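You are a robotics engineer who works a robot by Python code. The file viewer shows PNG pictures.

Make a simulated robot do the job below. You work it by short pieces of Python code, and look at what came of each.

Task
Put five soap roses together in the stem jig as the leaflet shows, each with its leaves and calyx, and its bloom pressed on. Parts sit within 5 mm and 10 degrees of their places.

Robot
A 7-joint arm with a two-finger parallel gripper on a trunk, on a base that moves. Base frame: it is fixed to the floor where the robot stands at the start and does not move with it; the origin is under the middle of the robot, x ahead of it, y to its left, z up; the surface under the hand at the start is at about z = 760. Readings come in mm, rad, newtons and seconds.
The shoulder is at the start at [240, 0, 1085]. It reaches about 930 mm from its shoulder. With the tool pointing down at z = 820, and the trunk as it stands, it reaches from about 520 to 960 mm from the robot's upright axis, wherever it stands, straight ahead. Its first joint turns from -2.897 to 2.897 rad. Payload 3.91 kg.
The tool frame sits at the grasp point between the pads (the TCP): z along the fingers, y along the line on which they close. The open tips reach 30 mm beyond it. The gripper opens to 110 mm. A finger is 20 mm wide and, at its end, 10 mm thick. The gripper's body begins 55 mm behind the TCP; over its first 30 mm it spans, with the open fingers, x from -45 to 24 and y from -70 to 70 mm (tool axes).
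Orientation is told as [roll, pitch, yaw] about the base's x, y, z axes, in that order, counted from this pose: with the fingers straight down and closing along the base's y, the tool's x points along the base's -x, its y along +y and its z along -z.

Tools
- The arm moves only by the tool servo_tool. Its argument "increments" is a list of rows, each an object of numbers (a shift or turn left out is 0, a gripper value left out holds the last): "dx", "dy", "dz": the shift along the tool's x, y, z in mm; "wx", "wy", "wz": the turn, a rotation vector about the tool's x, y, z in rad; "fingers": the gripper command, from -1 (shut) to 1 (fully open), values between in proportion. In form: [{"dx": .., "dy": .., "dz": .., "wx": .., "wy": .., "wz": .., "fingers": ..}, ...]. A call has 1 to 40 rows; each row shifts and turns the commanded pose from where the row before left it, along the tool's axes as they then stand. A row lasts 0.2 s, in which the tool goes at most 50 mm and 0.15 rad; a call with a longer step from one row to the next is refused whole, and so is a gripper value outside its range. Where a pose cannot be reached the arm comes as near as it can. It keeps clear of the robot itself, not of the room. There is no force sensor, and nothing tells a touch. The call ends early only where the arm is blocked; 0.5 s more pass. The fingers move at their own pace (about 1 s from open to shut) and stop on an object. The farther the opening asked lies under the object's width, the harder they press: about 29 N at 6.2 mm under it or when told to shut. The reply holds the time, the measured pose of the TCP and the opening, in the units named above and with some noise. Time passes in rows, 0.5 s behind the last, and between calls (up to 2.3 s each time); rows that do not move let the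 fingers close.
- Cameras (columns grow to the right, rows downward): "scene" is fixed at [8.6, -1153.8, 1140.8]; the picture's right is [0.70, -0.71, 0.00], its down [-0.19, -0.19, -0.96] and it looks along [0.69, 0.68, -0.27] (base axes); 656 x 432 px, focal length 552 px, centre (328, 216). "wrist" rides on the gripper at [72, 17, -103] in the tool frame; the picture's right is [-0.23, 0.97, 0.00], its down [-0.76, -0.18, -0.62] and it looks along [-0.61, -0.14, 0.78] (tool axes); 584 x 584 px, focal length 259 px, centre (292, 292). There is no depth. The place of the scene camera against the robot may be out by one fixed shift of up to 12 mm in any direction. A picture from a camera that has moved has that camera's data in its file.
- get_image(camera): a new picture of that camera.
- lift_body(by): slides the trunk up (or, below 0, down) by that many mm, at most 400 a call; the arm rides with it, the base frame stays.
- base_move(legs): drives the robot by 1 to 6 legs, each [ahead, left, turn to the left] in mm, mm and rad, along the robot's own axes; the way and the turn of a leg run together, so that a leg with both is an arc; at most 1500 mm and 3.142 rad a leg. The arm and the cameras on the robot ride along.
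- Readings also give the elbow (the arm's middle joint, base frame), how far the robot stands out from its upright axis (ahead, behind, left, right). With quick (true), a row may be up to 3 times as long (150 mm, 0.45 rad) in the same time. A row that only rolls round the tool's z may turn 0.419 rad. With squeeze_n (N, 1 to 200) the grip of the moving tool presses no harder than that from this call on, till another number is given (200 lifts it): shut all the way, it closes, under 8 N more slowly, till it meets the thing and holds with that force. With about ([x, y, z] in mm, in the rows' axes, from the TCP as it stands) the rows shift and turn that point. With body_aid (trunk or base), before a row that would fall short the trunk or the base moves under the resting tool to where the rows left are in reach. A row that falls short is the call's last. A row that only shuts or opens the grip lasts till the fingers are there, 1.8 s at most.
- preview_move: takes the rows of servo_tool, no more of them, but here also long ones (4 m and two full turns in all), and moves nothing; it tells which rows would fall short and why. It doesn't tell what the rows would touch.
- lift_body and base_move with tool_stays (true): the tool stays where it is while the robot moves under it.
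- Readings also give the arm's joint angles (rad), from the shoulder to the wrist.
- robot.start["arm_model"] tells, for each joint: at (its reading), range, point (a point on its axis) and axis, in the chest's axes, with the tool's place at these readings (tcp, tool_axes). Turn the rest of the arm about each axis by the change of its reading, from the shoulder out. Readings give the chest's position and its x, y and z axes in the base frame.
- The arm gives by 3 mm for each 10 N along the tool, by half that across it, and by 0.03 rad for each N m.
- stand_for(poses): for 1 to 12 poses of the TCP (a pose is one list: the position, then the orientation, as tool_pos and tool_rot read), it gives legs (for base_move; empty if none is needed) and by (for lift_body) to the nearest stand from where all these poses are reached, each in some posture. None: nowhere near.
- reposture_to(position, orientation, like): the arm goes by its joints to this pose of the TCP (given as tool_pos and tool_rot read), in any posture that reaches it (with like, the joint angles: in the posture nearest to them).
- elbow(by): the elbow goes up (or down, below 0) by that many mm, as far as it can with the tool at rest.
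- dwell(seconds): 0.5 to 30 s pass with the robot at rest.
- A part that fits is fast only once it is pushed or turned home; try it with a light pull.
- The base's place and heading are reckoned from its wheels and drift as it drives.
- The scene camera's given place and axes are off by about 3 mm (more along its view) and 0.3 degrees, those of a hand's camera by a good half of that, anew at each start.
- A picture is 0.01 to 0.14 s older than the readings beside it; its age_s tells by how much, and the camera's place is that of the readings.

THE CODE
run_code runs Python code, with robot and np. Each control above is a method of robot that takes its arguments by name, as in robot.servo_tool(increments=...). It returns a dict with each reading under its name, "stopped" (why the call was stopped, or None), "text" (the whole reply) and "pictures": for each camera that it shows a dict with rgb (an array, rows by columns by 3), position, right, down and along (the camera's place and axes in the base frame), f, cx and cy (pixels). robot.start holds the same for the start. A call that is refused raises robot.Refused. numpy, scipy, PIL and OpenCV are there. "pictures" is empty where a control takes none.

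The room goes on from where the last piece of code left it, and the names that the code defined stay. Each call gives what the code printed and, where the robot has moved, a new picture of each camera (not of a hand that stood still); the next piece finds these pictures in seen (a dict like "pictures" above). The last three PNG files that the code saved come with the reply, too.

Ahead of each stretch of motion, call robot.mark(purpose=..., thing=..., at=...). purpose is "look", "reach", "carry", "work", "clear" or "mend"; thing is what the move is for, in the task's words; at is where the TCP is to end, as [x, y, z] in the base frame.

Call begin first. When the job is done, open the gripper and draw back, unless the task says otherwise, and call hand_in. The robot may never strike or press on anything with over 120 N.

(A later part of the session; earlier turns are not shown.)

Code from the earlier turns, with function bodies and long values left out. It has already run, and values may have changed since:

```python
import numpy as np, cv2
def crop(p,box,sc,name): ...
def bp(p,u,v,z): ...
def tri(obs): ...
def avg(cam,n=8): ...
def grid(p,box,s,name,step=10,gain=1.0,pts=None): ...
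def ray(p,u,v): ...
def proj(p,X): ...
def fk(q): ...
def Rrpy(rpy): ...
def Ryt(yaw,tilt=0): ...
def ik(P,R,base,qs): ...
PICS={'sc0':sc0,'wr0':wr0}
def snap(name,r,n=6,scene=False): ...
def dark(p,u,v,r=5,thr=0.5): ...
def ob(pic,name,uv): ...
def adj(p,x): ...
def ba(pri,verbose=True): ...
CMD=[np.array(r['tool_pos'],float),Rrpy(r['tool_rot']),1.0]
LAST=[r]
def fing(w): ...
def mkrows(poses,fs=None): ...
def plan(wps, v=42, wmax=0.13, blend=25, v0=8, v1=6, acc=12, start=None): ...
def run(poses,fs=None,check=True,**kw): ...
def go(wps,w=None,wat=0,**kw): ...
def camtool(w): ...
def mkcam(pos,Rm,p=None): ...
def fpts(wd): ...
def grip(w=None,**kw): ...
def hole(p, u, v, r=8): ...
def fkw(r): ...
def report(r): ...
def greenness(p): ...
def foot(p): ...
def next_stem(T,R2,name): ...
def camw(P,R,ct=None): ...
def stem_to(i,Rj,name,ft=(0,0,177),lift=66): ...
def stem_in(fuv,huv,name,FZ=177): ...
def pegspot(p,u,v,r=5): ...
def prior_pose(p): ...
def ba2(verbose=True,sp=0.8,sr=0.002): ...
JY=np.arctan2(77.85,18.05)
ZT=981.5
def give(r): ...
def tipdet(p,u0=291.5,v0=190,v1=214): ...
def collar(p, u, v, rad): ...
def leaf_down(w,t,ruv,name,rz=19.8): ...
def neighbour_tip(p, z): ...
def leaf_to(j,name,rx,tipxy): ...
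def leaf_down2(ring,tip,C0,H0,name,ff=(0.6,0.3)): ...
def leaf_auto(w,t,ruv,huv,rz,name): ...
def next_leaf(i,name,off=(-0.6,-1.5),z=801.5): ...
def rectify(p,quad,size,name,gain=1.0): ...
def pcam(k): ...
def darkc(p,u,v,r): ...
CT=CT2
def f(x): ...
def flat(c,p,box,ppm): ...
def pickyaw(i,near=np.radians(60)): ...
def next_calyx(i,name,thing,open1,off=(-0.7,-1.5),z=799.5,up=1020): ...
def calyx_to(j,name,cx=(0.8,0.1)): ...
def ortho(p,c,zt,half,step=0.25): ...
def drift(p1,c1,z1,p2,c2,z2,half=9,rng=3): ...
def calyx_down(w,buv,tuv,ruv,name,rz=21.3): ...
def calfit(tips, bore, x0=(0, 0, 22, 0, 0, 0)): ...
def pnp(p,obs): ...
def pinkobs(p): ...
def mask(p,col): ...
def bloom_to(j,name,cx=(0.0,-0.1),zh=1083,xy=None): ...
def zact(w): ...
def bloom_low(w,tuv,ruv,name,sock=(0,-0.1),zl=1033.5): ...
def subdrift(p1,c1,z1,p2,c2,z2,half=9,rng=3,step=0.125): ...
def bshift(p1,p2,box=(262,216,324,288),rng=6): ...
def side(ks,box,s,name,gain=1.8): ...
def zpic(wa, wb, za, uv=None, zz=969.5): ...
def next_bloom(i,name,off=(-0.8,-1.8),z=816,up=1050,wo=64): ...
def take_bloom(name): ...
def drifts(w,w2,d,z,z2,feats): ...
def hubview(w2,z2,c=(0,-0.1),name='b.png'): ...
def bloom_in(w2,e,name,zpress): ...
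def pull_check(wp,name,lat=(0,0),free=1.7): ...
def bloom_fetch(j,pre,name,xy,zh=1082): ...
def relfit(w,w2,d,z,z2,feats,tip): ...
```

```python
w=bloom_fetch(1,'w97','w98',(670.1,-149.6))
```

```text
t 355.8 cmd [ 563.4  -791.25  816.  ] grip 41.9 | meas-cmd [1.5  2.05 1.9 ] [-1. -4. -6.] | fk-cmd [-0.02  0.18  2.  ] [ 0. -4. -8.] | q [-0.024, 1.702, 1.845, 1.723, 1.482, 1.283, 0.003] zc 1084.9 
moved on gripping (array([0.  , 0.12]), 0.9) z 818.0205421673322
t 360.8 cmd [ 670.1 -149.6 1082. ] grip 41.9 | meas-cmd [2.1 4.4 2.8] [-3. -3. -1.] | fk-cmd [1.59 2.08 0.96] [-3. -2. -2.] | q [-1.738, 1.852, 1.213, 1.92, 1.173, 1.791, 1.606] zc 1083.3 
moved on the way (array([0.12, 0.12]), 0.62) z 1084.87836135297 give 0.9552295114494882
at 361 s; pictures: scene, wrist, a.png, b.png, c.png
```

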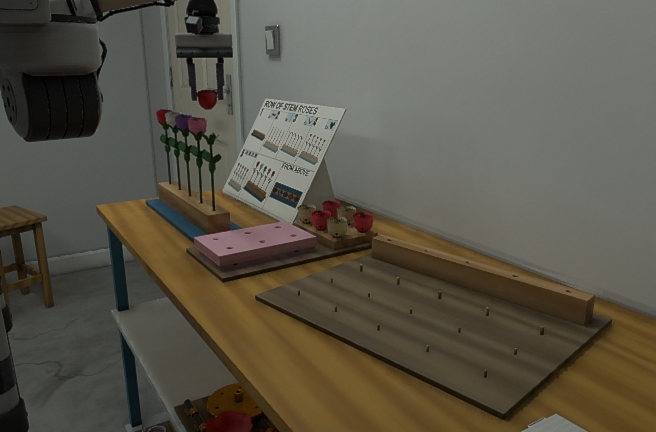

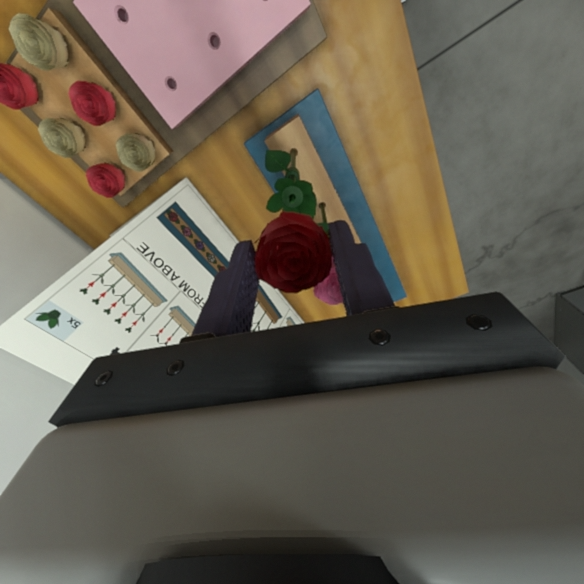

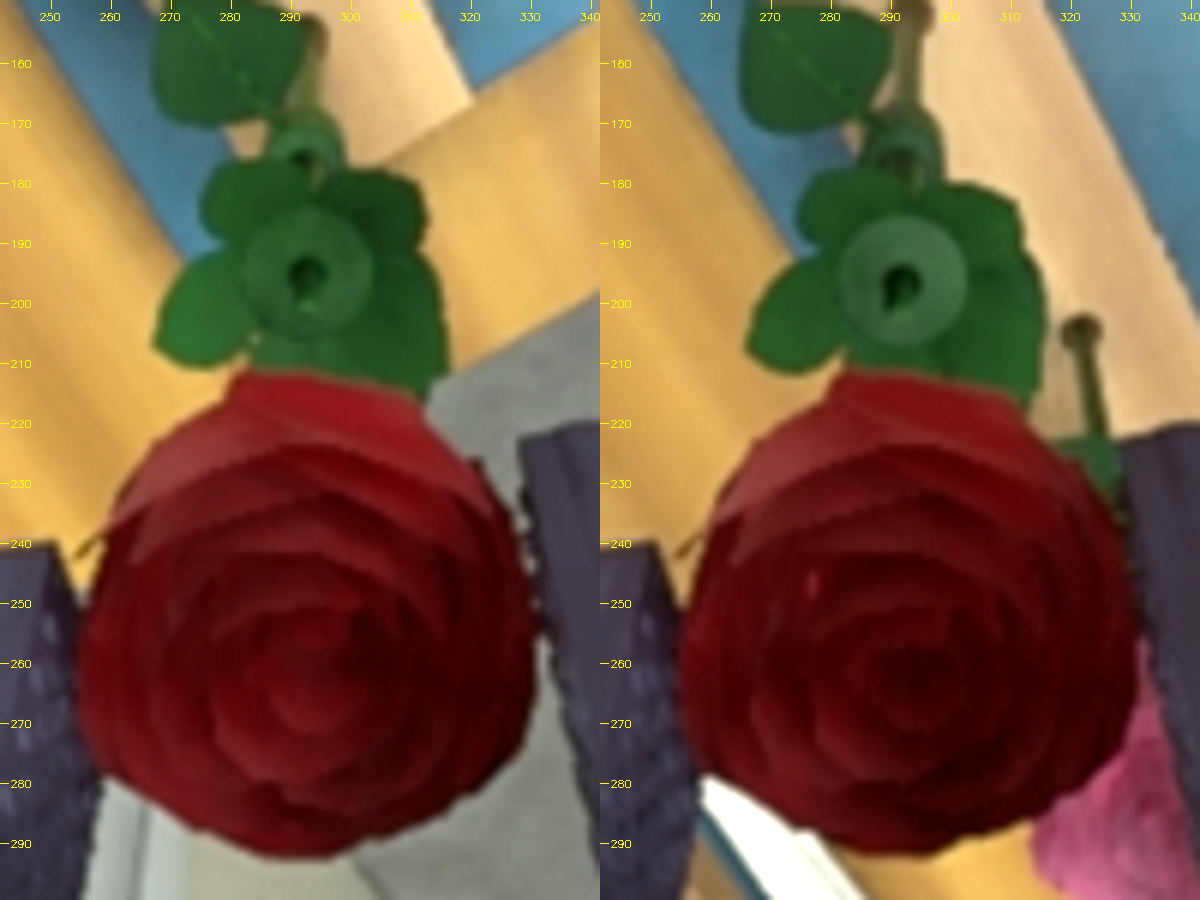

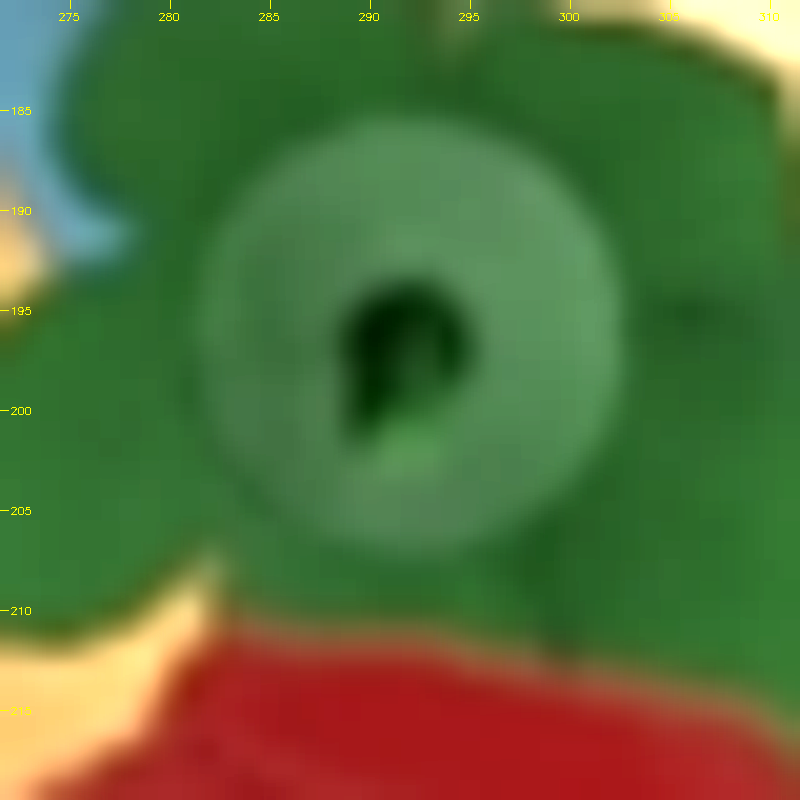

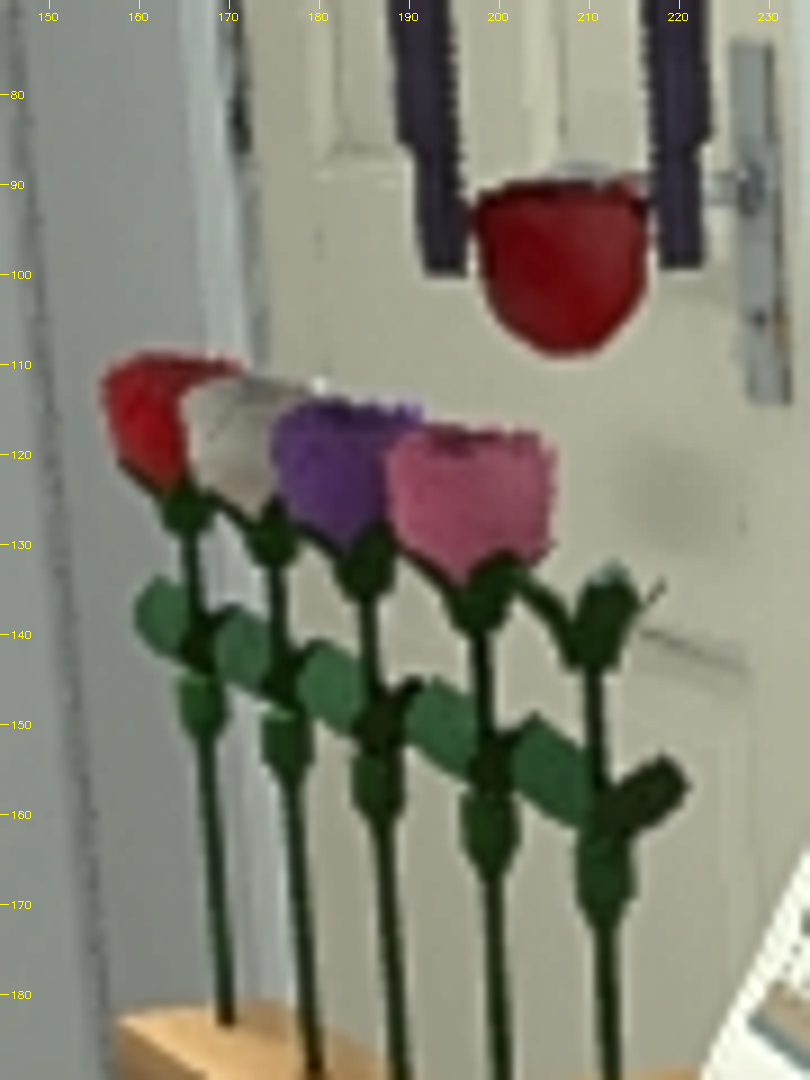

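```python
w=PICS['w98']; z=zact(w); print('hub',bp(CT,291.8,196.5,z-969.5))
try: print(pnp(w,pinkobs(w))[0::2])
except Exception as ex: print(ex)
w2,rg,d,z,z2=bloom_low(w,(291.6,202.0),(292.3,177),'w99',sock=(0.0,-0.1),zl=1033)
tip=bp(CT,291.6,202.0,z-ZT)
fe=[('ringfront',(292.3,173),918.6,4),('leaf',(275,159),935,13),('hole1',(293.5,151),816.4,4),('hole2',(321.5,204),816.4,5),('jigc',(299,115),816.4,8),('jigc2',(265,141),816.4,8),('p1',(171,83),798,8),('p2',(214,41),798,8),('sep',(310,183),981,4),('sep2',(276,181),981,4)]
tip2=relfit(w,w2,d,z,z2,fe,tip); print(tip2)
hubview(w2,z2,tip2[:2])
```

```text
hub [  0.29  -0.21 115.38]
(array([ 671.77, -145.72, 1085.54]), np.float64(0.45380950069653636))
z 1084.87836135297 tip [ -0.03  -0.46 103.38] ring [  2.21   0.77 166.28] shift [-0.03 -0.36  0.  ]
t 362.2 cmd [ 670.43 -149.76 1033.  ] grip 41.9 | meas-cmd [2.37 2.86 1.9 ] [-3. -3. -1.] | fk-cmd [1.51 0.67 0.88] [-4. -1. -3.] | q [-1.747, 1.789, 1.29, 1.99, 1.251, 1.728, 1.585] zc 1083.3 
z2 1034.95924571137 give 0.8757507021068704
skip sep2 0.7340420484542847
fit [0.09 0.72 0.65] [1.2 0.9 0.4] res px [-0.5  0.1 -0.3  0.7  0.1 -0.1 -0.   0.1  0.3 -0.1 -0.  -0.  -0.   0.1  0.  -0.1  0.3 -0.3]
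[ 0.17  0.5  54.11]
at 362 s; pictures: scene, wrist, a.png, c.png, b.png
```

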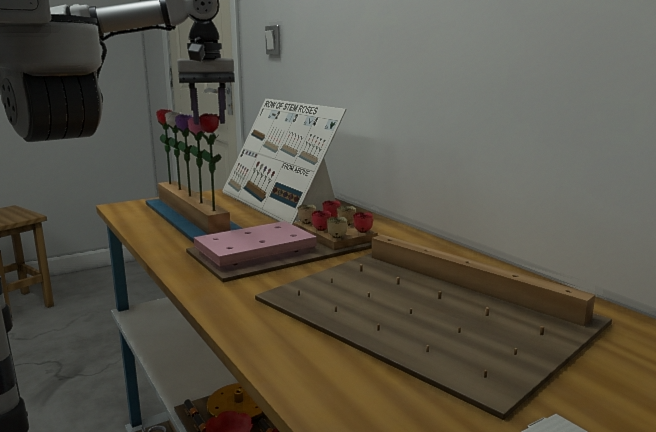

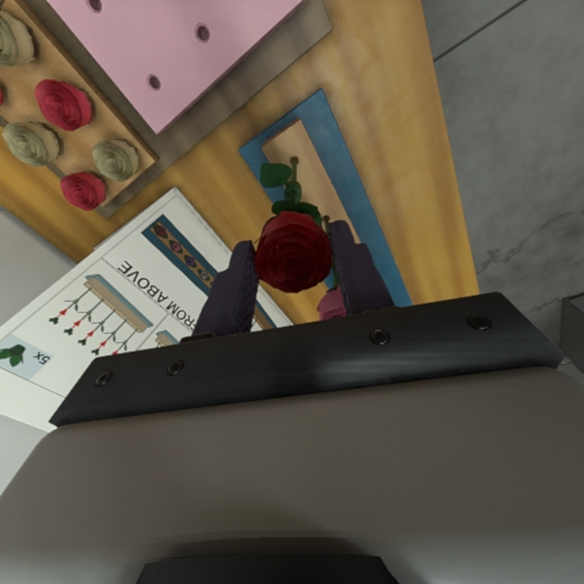

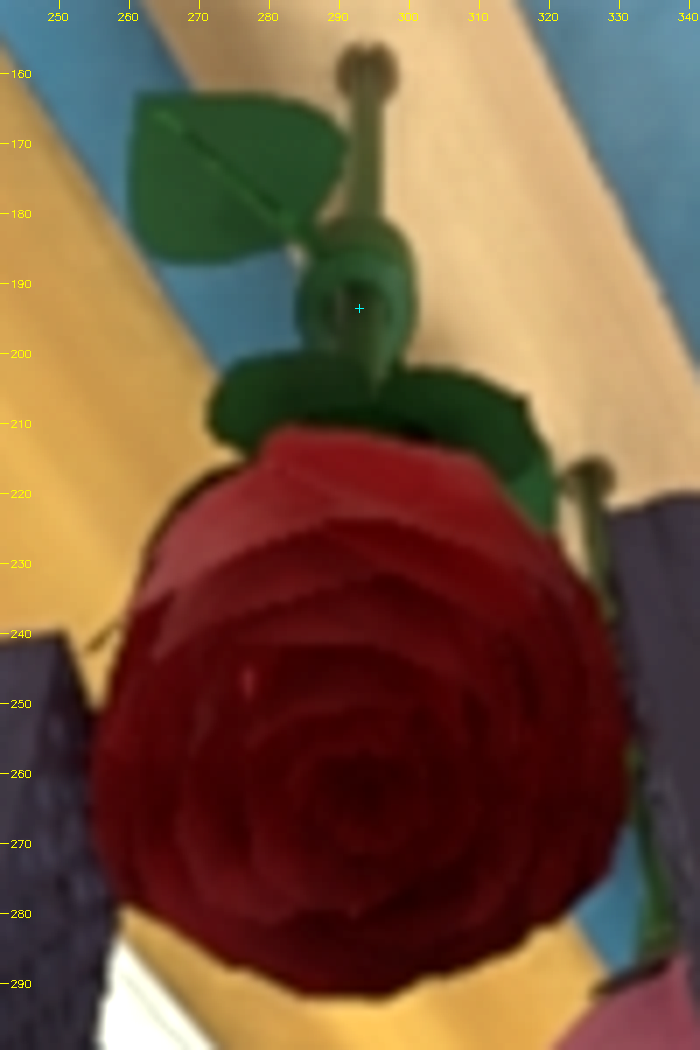

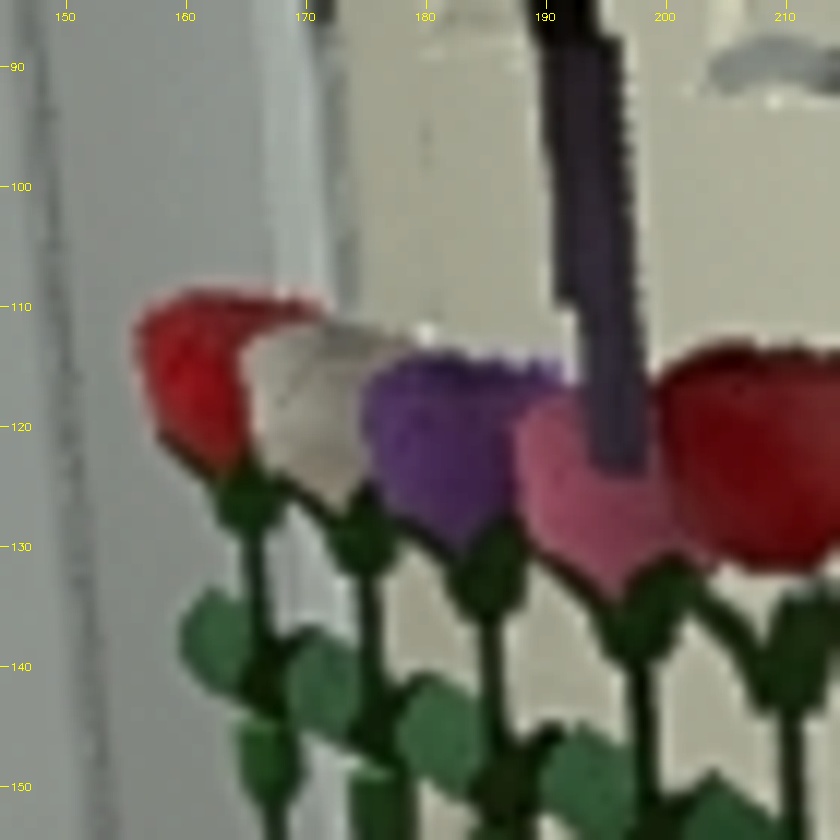

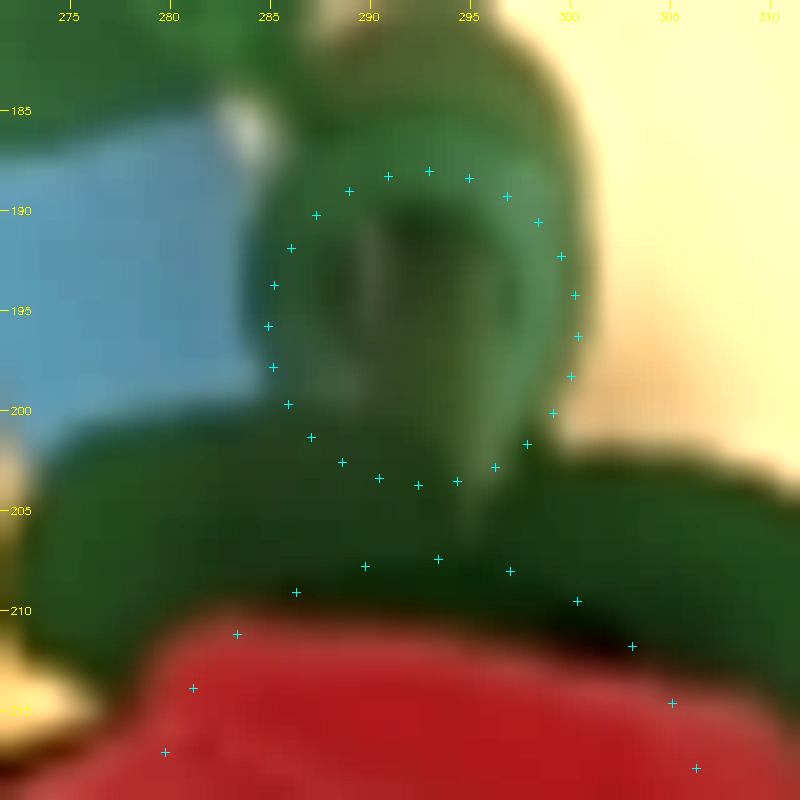

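```python
R=CMD[1]; T=CMD[0]+R@np.array([0.0,0.55,0]); g0=give(LAST[0])
robot.mark(purpose='work',thing='bloom',at=[665.0,-153.0,1011])
r=go([(T+[0,0,-1.2],R,1.5),(T+[0,0,-9.5],R,2.5)],blend=0.5,v0=1.5,v1=2.5)
w3=snap('w100',r,8,True); z3=zact(w3); print('z',z3,'dz',z3-z2,'give',give(r)-g0,'bloom moved',bshift(w2,w3))
side(['w99','w100'],(242,150,342,300),6,'a.png'); side(['w99s','w100s'],(185,100,235,170),12,'b.png')
grid(w3,(279,150,309,180),20,'c.png',gain=1.6,step=5)
```

```text
t 363.5 cmd [ 669.96 -149.47 1023.5 ] grip 41.9 | meas-cmd [1.44 2.27 1.2 ] [-2. -1. -1.] | fk-cmd [1.6  1.15 0.42] [-4. -2. -2.] | q [-1.751, 1.775, 1.306, 2.002, 1.269, 1.716, 1.583] zc 1083.3 
z 1024.6253108031883 dz -10.333934908181618 give -0.45512325253025665 bloom moved (array([0.12, 0.25]), 0.67)
at 364 s; pictures: scene, wrist, a.png, b.png, c.png
```

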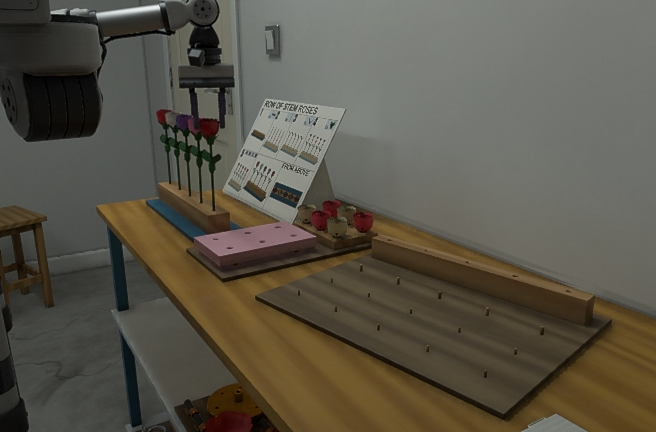

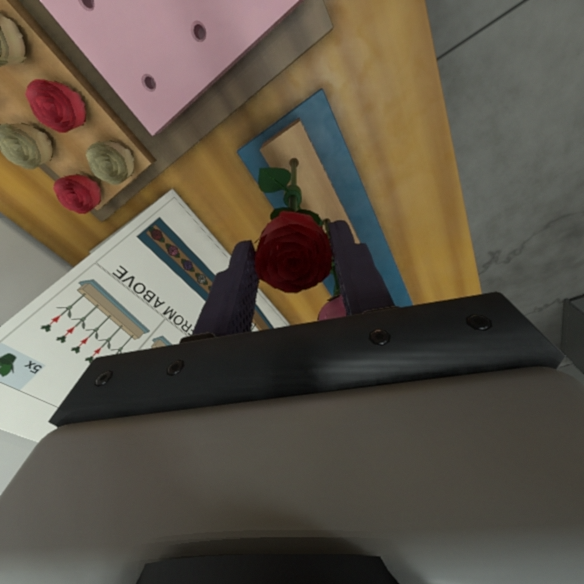

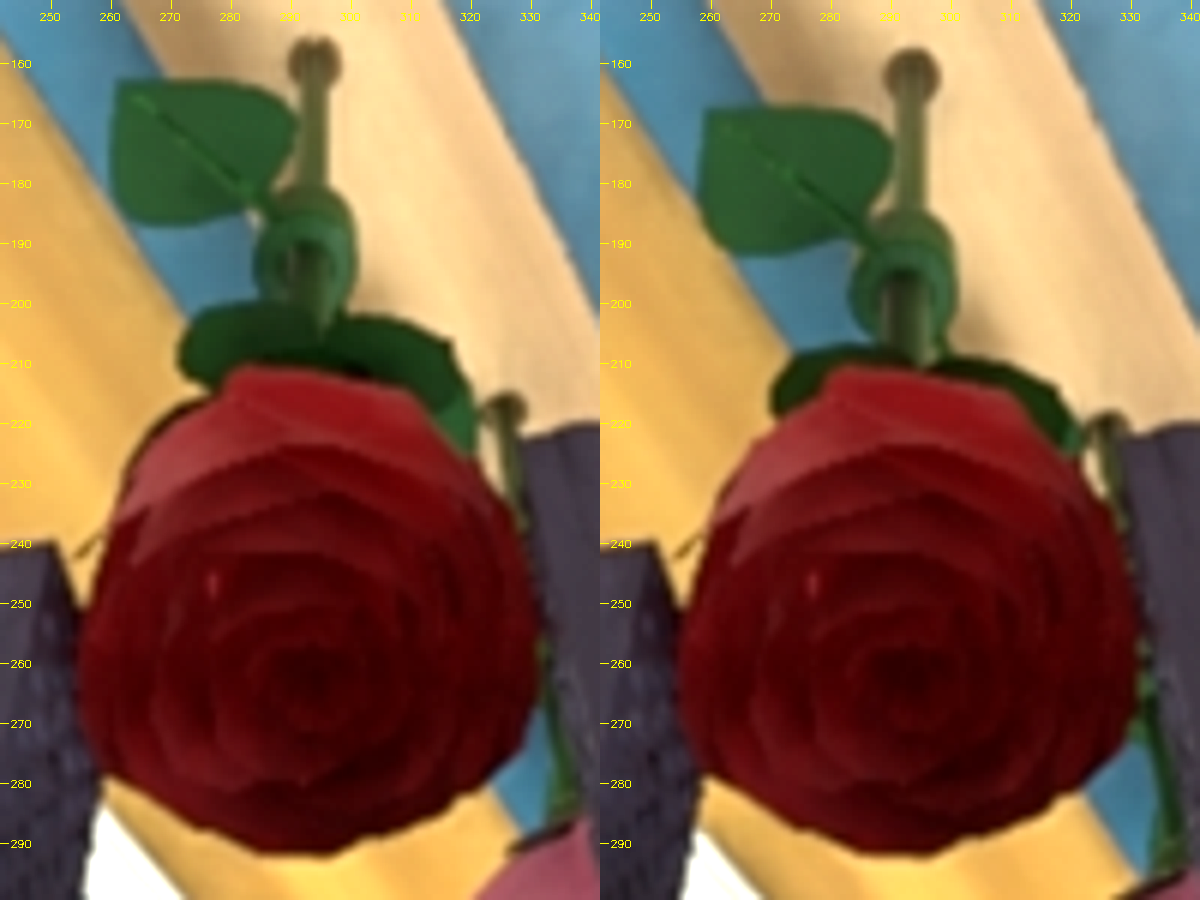

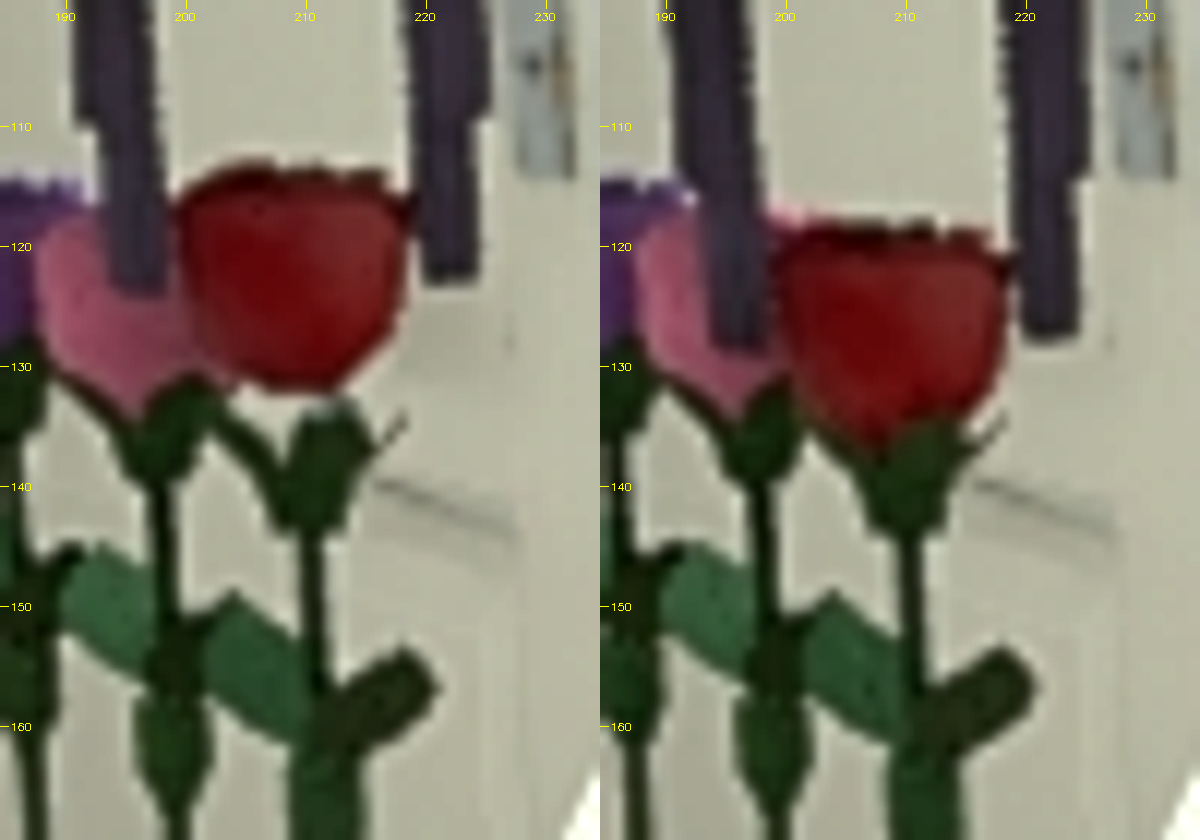

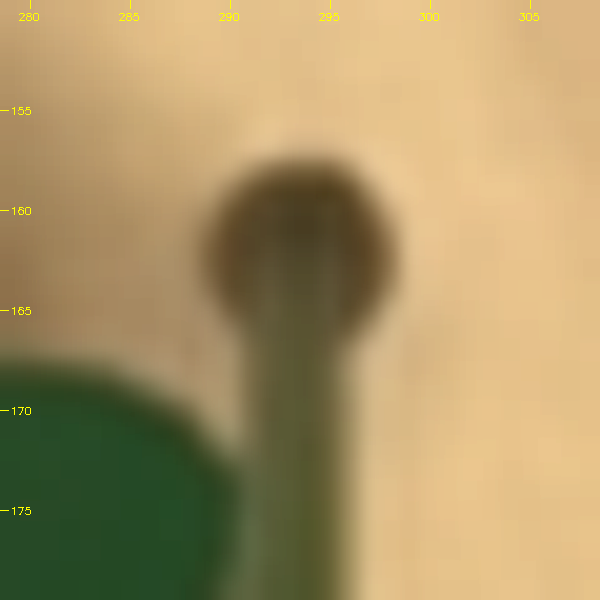

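```python
P,Rm=prior_pose(w3); c=camw(P,Rm); H=bp(c,293.5,162.4,816.4); S=P+Rm@[0,-0.1,49.5]; dl=H-S; dl[2]=0; print(H,S,dl, bp(CT,293.5,162.4,z3-816.4))
R=CMD[1]; T=CMD[0]+dl*0.97
r=go([(T+[0,0,-1.5],R,2.5),([T[0],T[1],1012],R,2.5)],blend=1,v0=2,v1=1.5)
w4=snap('w100p',r,8,True); print('pressed: z',zact(w4),'give',give(r)-g0,'bloom moved',bshift(w3,w4))
side(['w78','w100p'],(242,150,342,300),6,'a.png'); grid(PICS['w100ps'],(145,95,235,215),9,'b.png',gain=1.7)
```

```text
[ 665.82 -151.2   816.4 ] [ 671.37 -147.21  975.05] [-5.55 -3.99  0.  ] [  6.     3.1  208.23]
t 365.3 cmd [ 664.58 -153.35 1012.  ] grip 41.9 | meas-cmd [2.22 2.05 7.8 ] [-0. -6. -1.] | fk-cmd [1.67 0.6  8.51] [-1. -3. -2.] | q [-1.761, 1.77, 1.309, 2.032, 1.274, 1.707, 1.566] zc 1085.0 
pressed: z 1019.9005319953777 give 7.6306066169725 bloom moved (array([-0.25,  0.25]), 0.75)
at 365 s; pictures: scene, wrist, a.png, b.png
```

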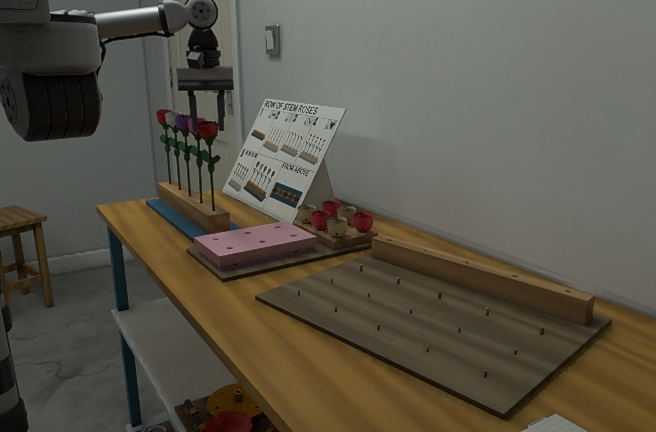

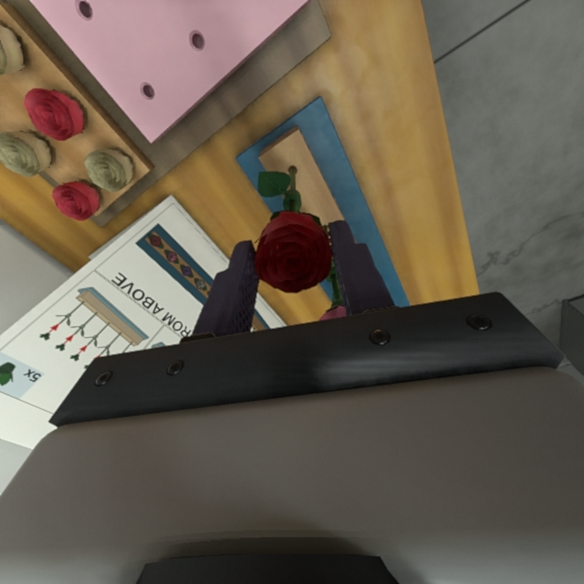

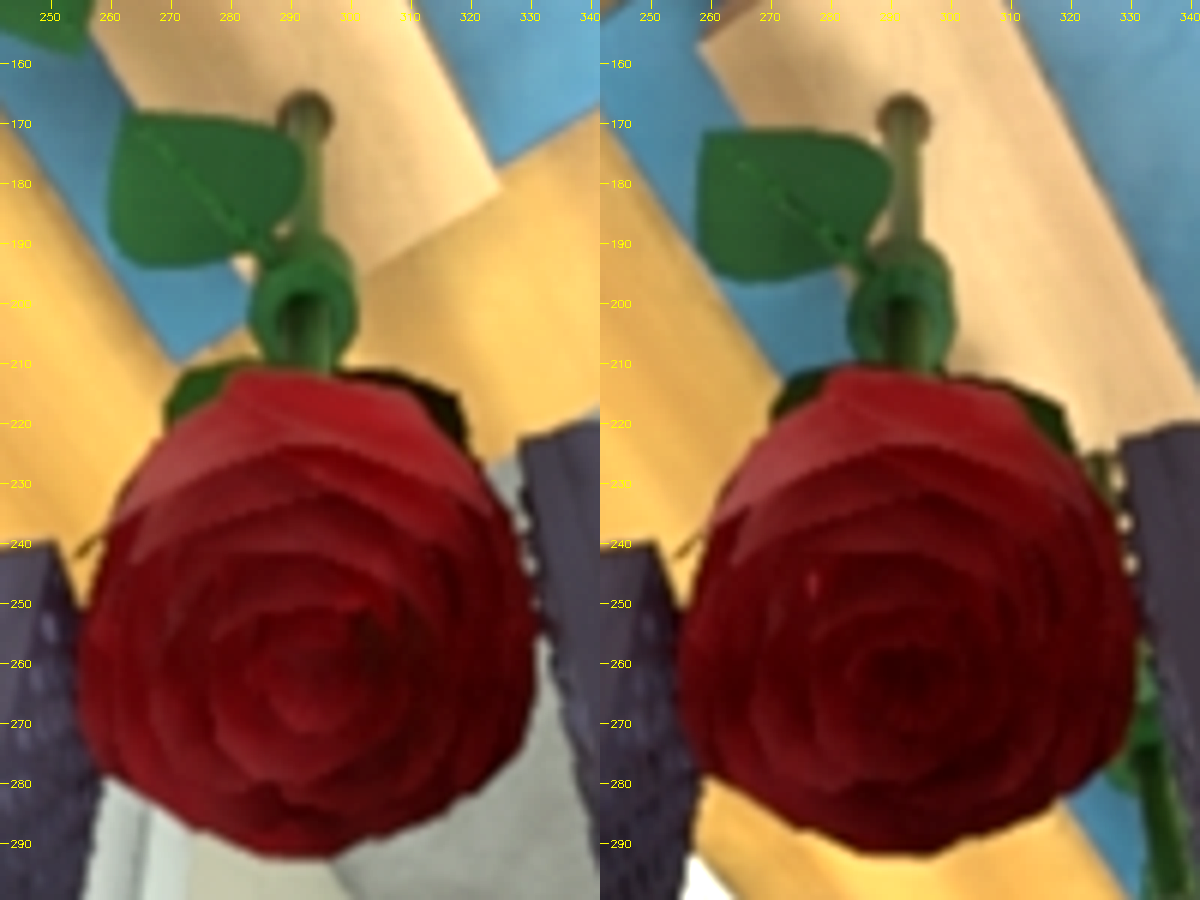

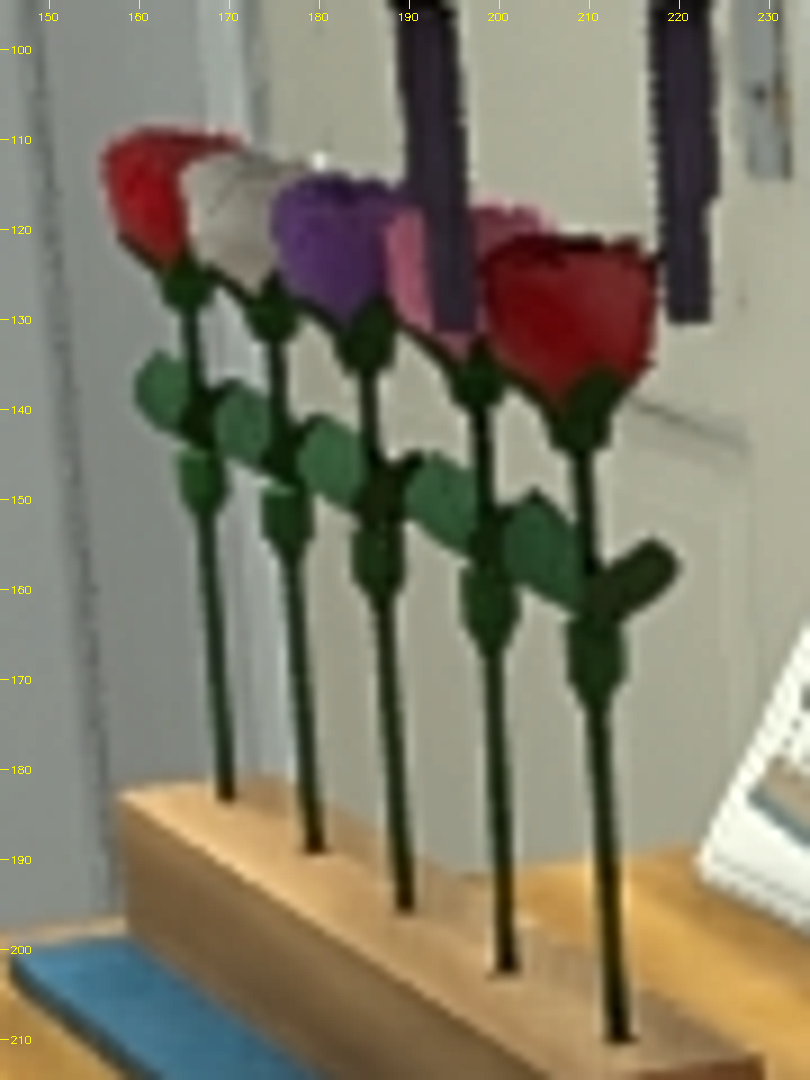

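```python
side(['w78','w84p','w89p','w95p','w100p'],(252,160,277,185),9,'a.png',gain=1.6)
side(['w94'],(150,20,280,170),6,'b.png',gain=1.8)
side(['w88'],(150,10,280,160),6,'c.png',gain=1.8)
```

```text
at 365 s; pictures: a.png, b.png, c.png
```

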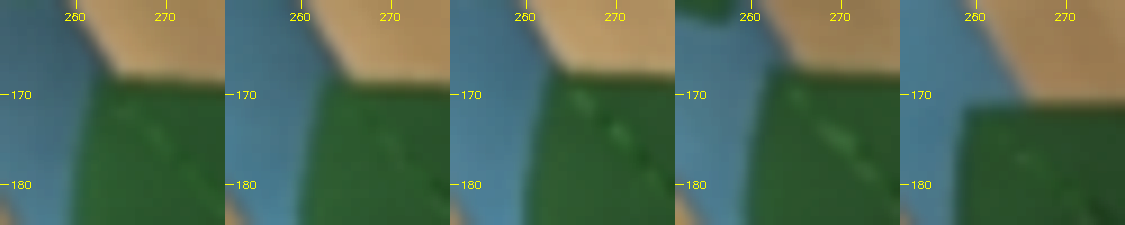

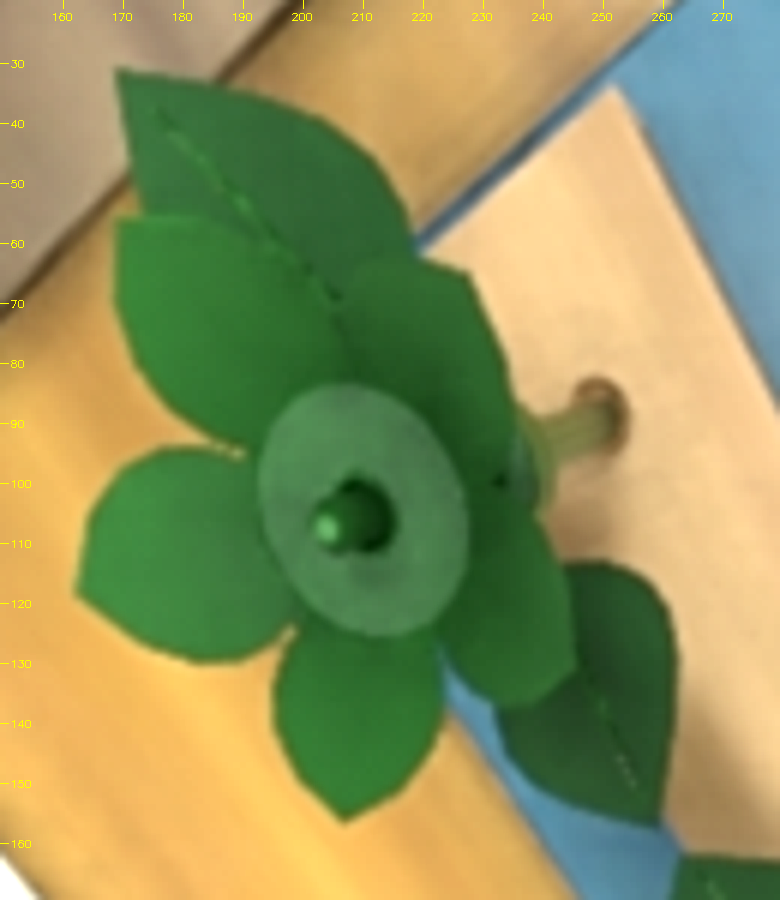

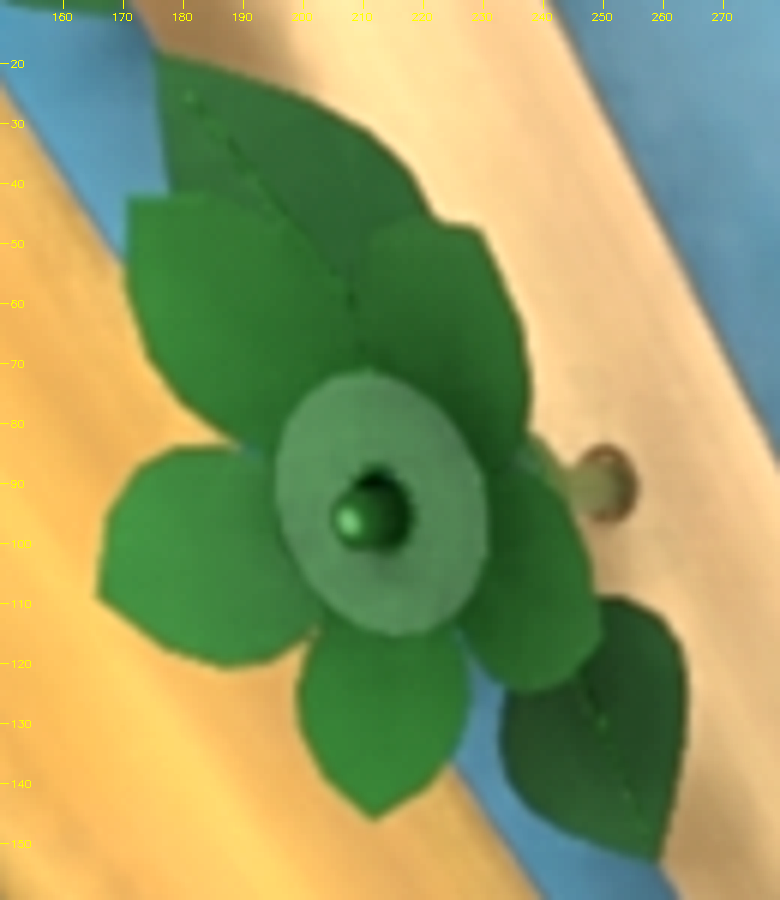

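```python
def yawof(a,b): return (np.degrees(np.arctan2(b[1]-a[1],b[0]-a[0])-JY)+90)%180-90
for k,j,uv,rg_ in [('w78',5,(262.2,168.0),(292.1,202.3)),('w84p',4,(263,168.3),(292.3,202.5)),('w89p',3,(263,167.3),(292.3,201.7)),('w95p',2,(262.1,166.8),(292.0,201.5)),('w100p',1,(258.8,171.2),(291.6,202.7))]:
    c=pcam(k); a=bp(c,*uv,944.7); b=bp(c,*rg_,918.6); print(j,'leaf yaw',round(yawof(a,b),1),'r',np.linalg.norm((a-b)[:2]).round(1))
for k,l1,l2,sep in [('w94',(168.6,30.8),(259.3,157.5),[(168.6,55.5),(227.7,65),(245.7,131),(207,156.7),(161.8,118.5)]),('w88',(175.3,18),(259.5,153.3),[(170.6,42.3),(229.8,47.8),(250,115.5),(212,146.3),(165.5,109)])]:
    c=pcam(k); print(k,'leaf',yawof(bp(c,*l1,944.7),bp(c,*l2,944.7)))
    Q=np.array([bp(c,*s,983.5) for s in sep]); m=Q.mean(0); ang=np.degrees(np.arctan2(Q[:,1]-m[1],Q[:,0]-m[0])-JY-np.pi); print(((ang+36)%72-36).round(1),((ang+36)%72-36).mean())
```

```text
5 leaf yaw -0.1 r 36.8
4 leaf yaw -0.6 r 36.5
3 leaf yaw -0.3 r 36.7
2 leaf yaw -0.1 r 36.9
1 leaf yaw 4.0 r 36.5
w94 leaf 4.141376955635295
[-1.4 -2.  -2.8 -1.4 -2.3] -1.9706031462590148
w88 leaf 0.42900489881544956
[1.2 1.  1.1 1.3 1.1] 1.1472607082016792
at 365 s; pictures: none, as the robot has not moved
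```

```python
pull_check(w4,'w101',lat=(-0.3,-0.2),free=1.9)
```

```text
t 366.3 cmd [ 664.58 -153.35 1023.  ] grip 41.9 | meas-cmd [2.42 1.65 0.9 ] [-1. -3. -1.] | fk-cmd [1.55 1.04 2.  ] [-0. -4. -1.] | q [-1.761, 1.777, 1.299, 2.026, 1.265, 1.714, 1.567] zc 1083.9 
lifted 4.318893294031682 bloom (array([0., 0.]), 0.9) ring [0.25 0.12] 0.79 leaf [-0.38  0.  ] 0.84
t 367.2 cmd [ 664.9  -153.19 1017.2 ] grip 41.9 | meas-cmd [2.8  1.19 3.8 ] [-1. -3. -1.] | fk-cmd [2.41 0.8  3.  ] [-4. -2. -1.] | q [-1.758, 1.77, 1.309, 2.026, 1.272, 1.709, 1.567] zc 1084.1 
down: z 1020.8154757582472 give 3.0022613504261244
at 368 s; pictures: scene, wrist, a.png, b.png, c.png
```

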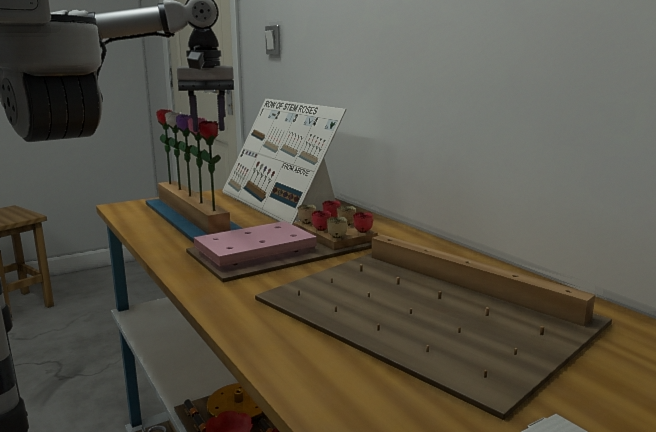

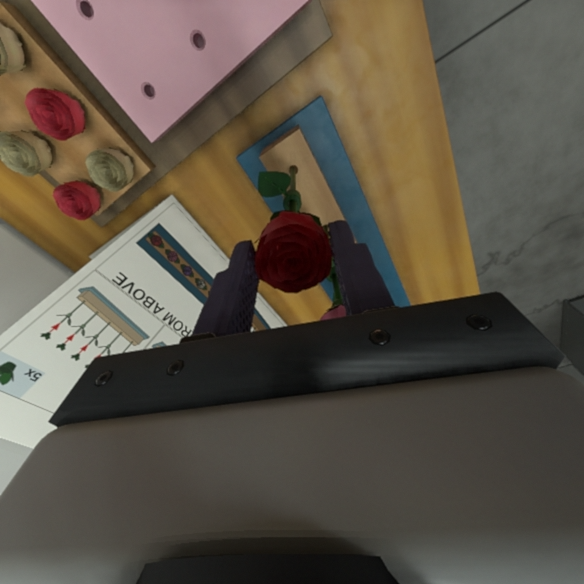

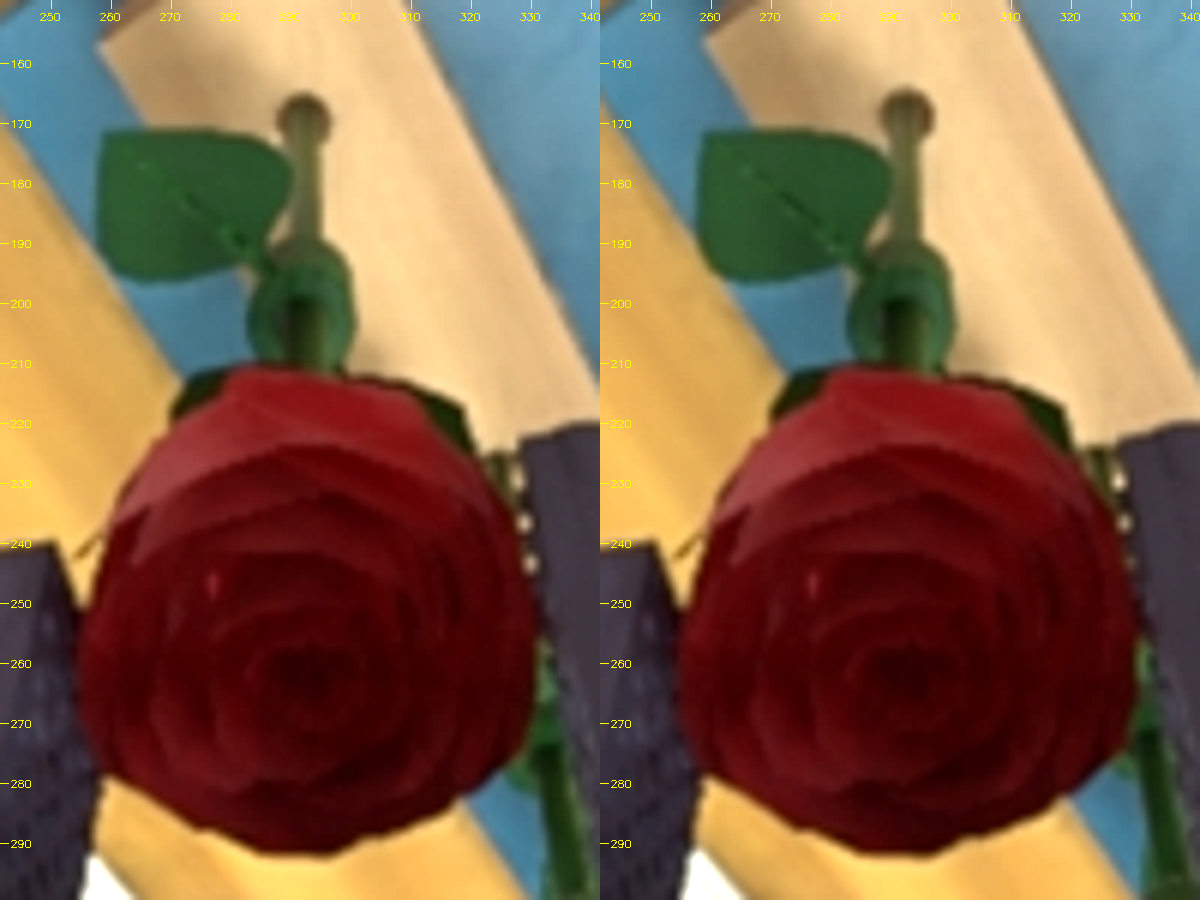

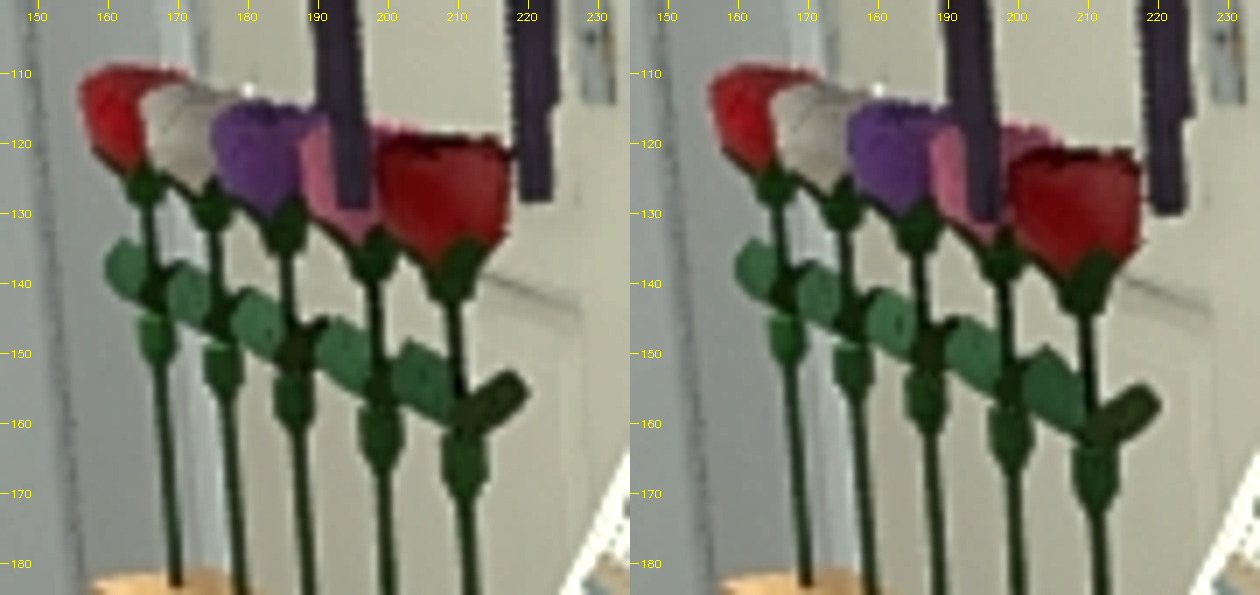

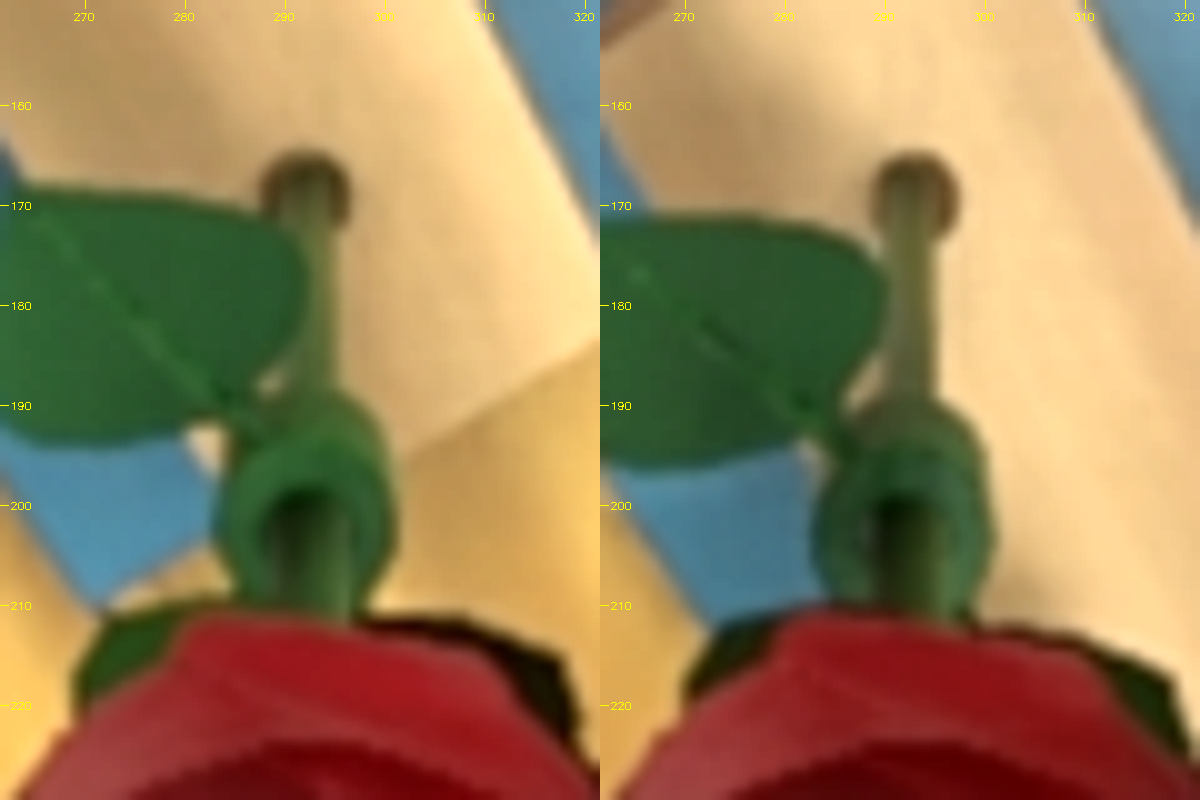

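```python
P0=CMD[0].copy(); R=CMD[1]
robot.mark(purpose='clear',thing='bloom',at=[float(P0[0]),float(P0[1]),1095])
r=grip(70); wa=snap('w102a',r,6,True)
r=go([([P0[0],P0[1],1052],R,18),([P0[0],P0[1],1095],R,25)],blend=5)
wb=snap('w102',r,10,True)
side(['w97a','w102a'],(242,150,372,320),5,'a.png',gain=1.7)
side(['w92','w98','w102'],(252,140,362,325),4,'b.png',gain=1.7)
grid(PICS['w102s'],(145,95,235,215),9,'c.png',gain=1.7)
```

```text
t 368.6 cmd [ 664.9  -153.19 1017.2 ] grip 69.9 | meas-cmd [ 1.7  -0.01  2.2 ] [-1. -3. -1.] | fk-cmd [1.73 0.07 1.18] [-2. -2. -3.] | q [-1.759, 1.768, 1.311, 2.032, 1.276, 1.707, 1.566] zc 1084.0 
t 369.9 cmd [ 664.9  -153.19 1095.  ] grip 69.9 | meas-cmd [1.9  1.99 1.5 ] [-1. -3. -1.] | fk-cmd [2.4  0.72 1.04] [-1. -4. -1.] | q [-1.738, 1.861, 1.182, 1.922, 1.154, 1.812, 1.59] zc 1084.0
at 370 s; pictures: scene, wrist, a.png, b.png, c.png
```

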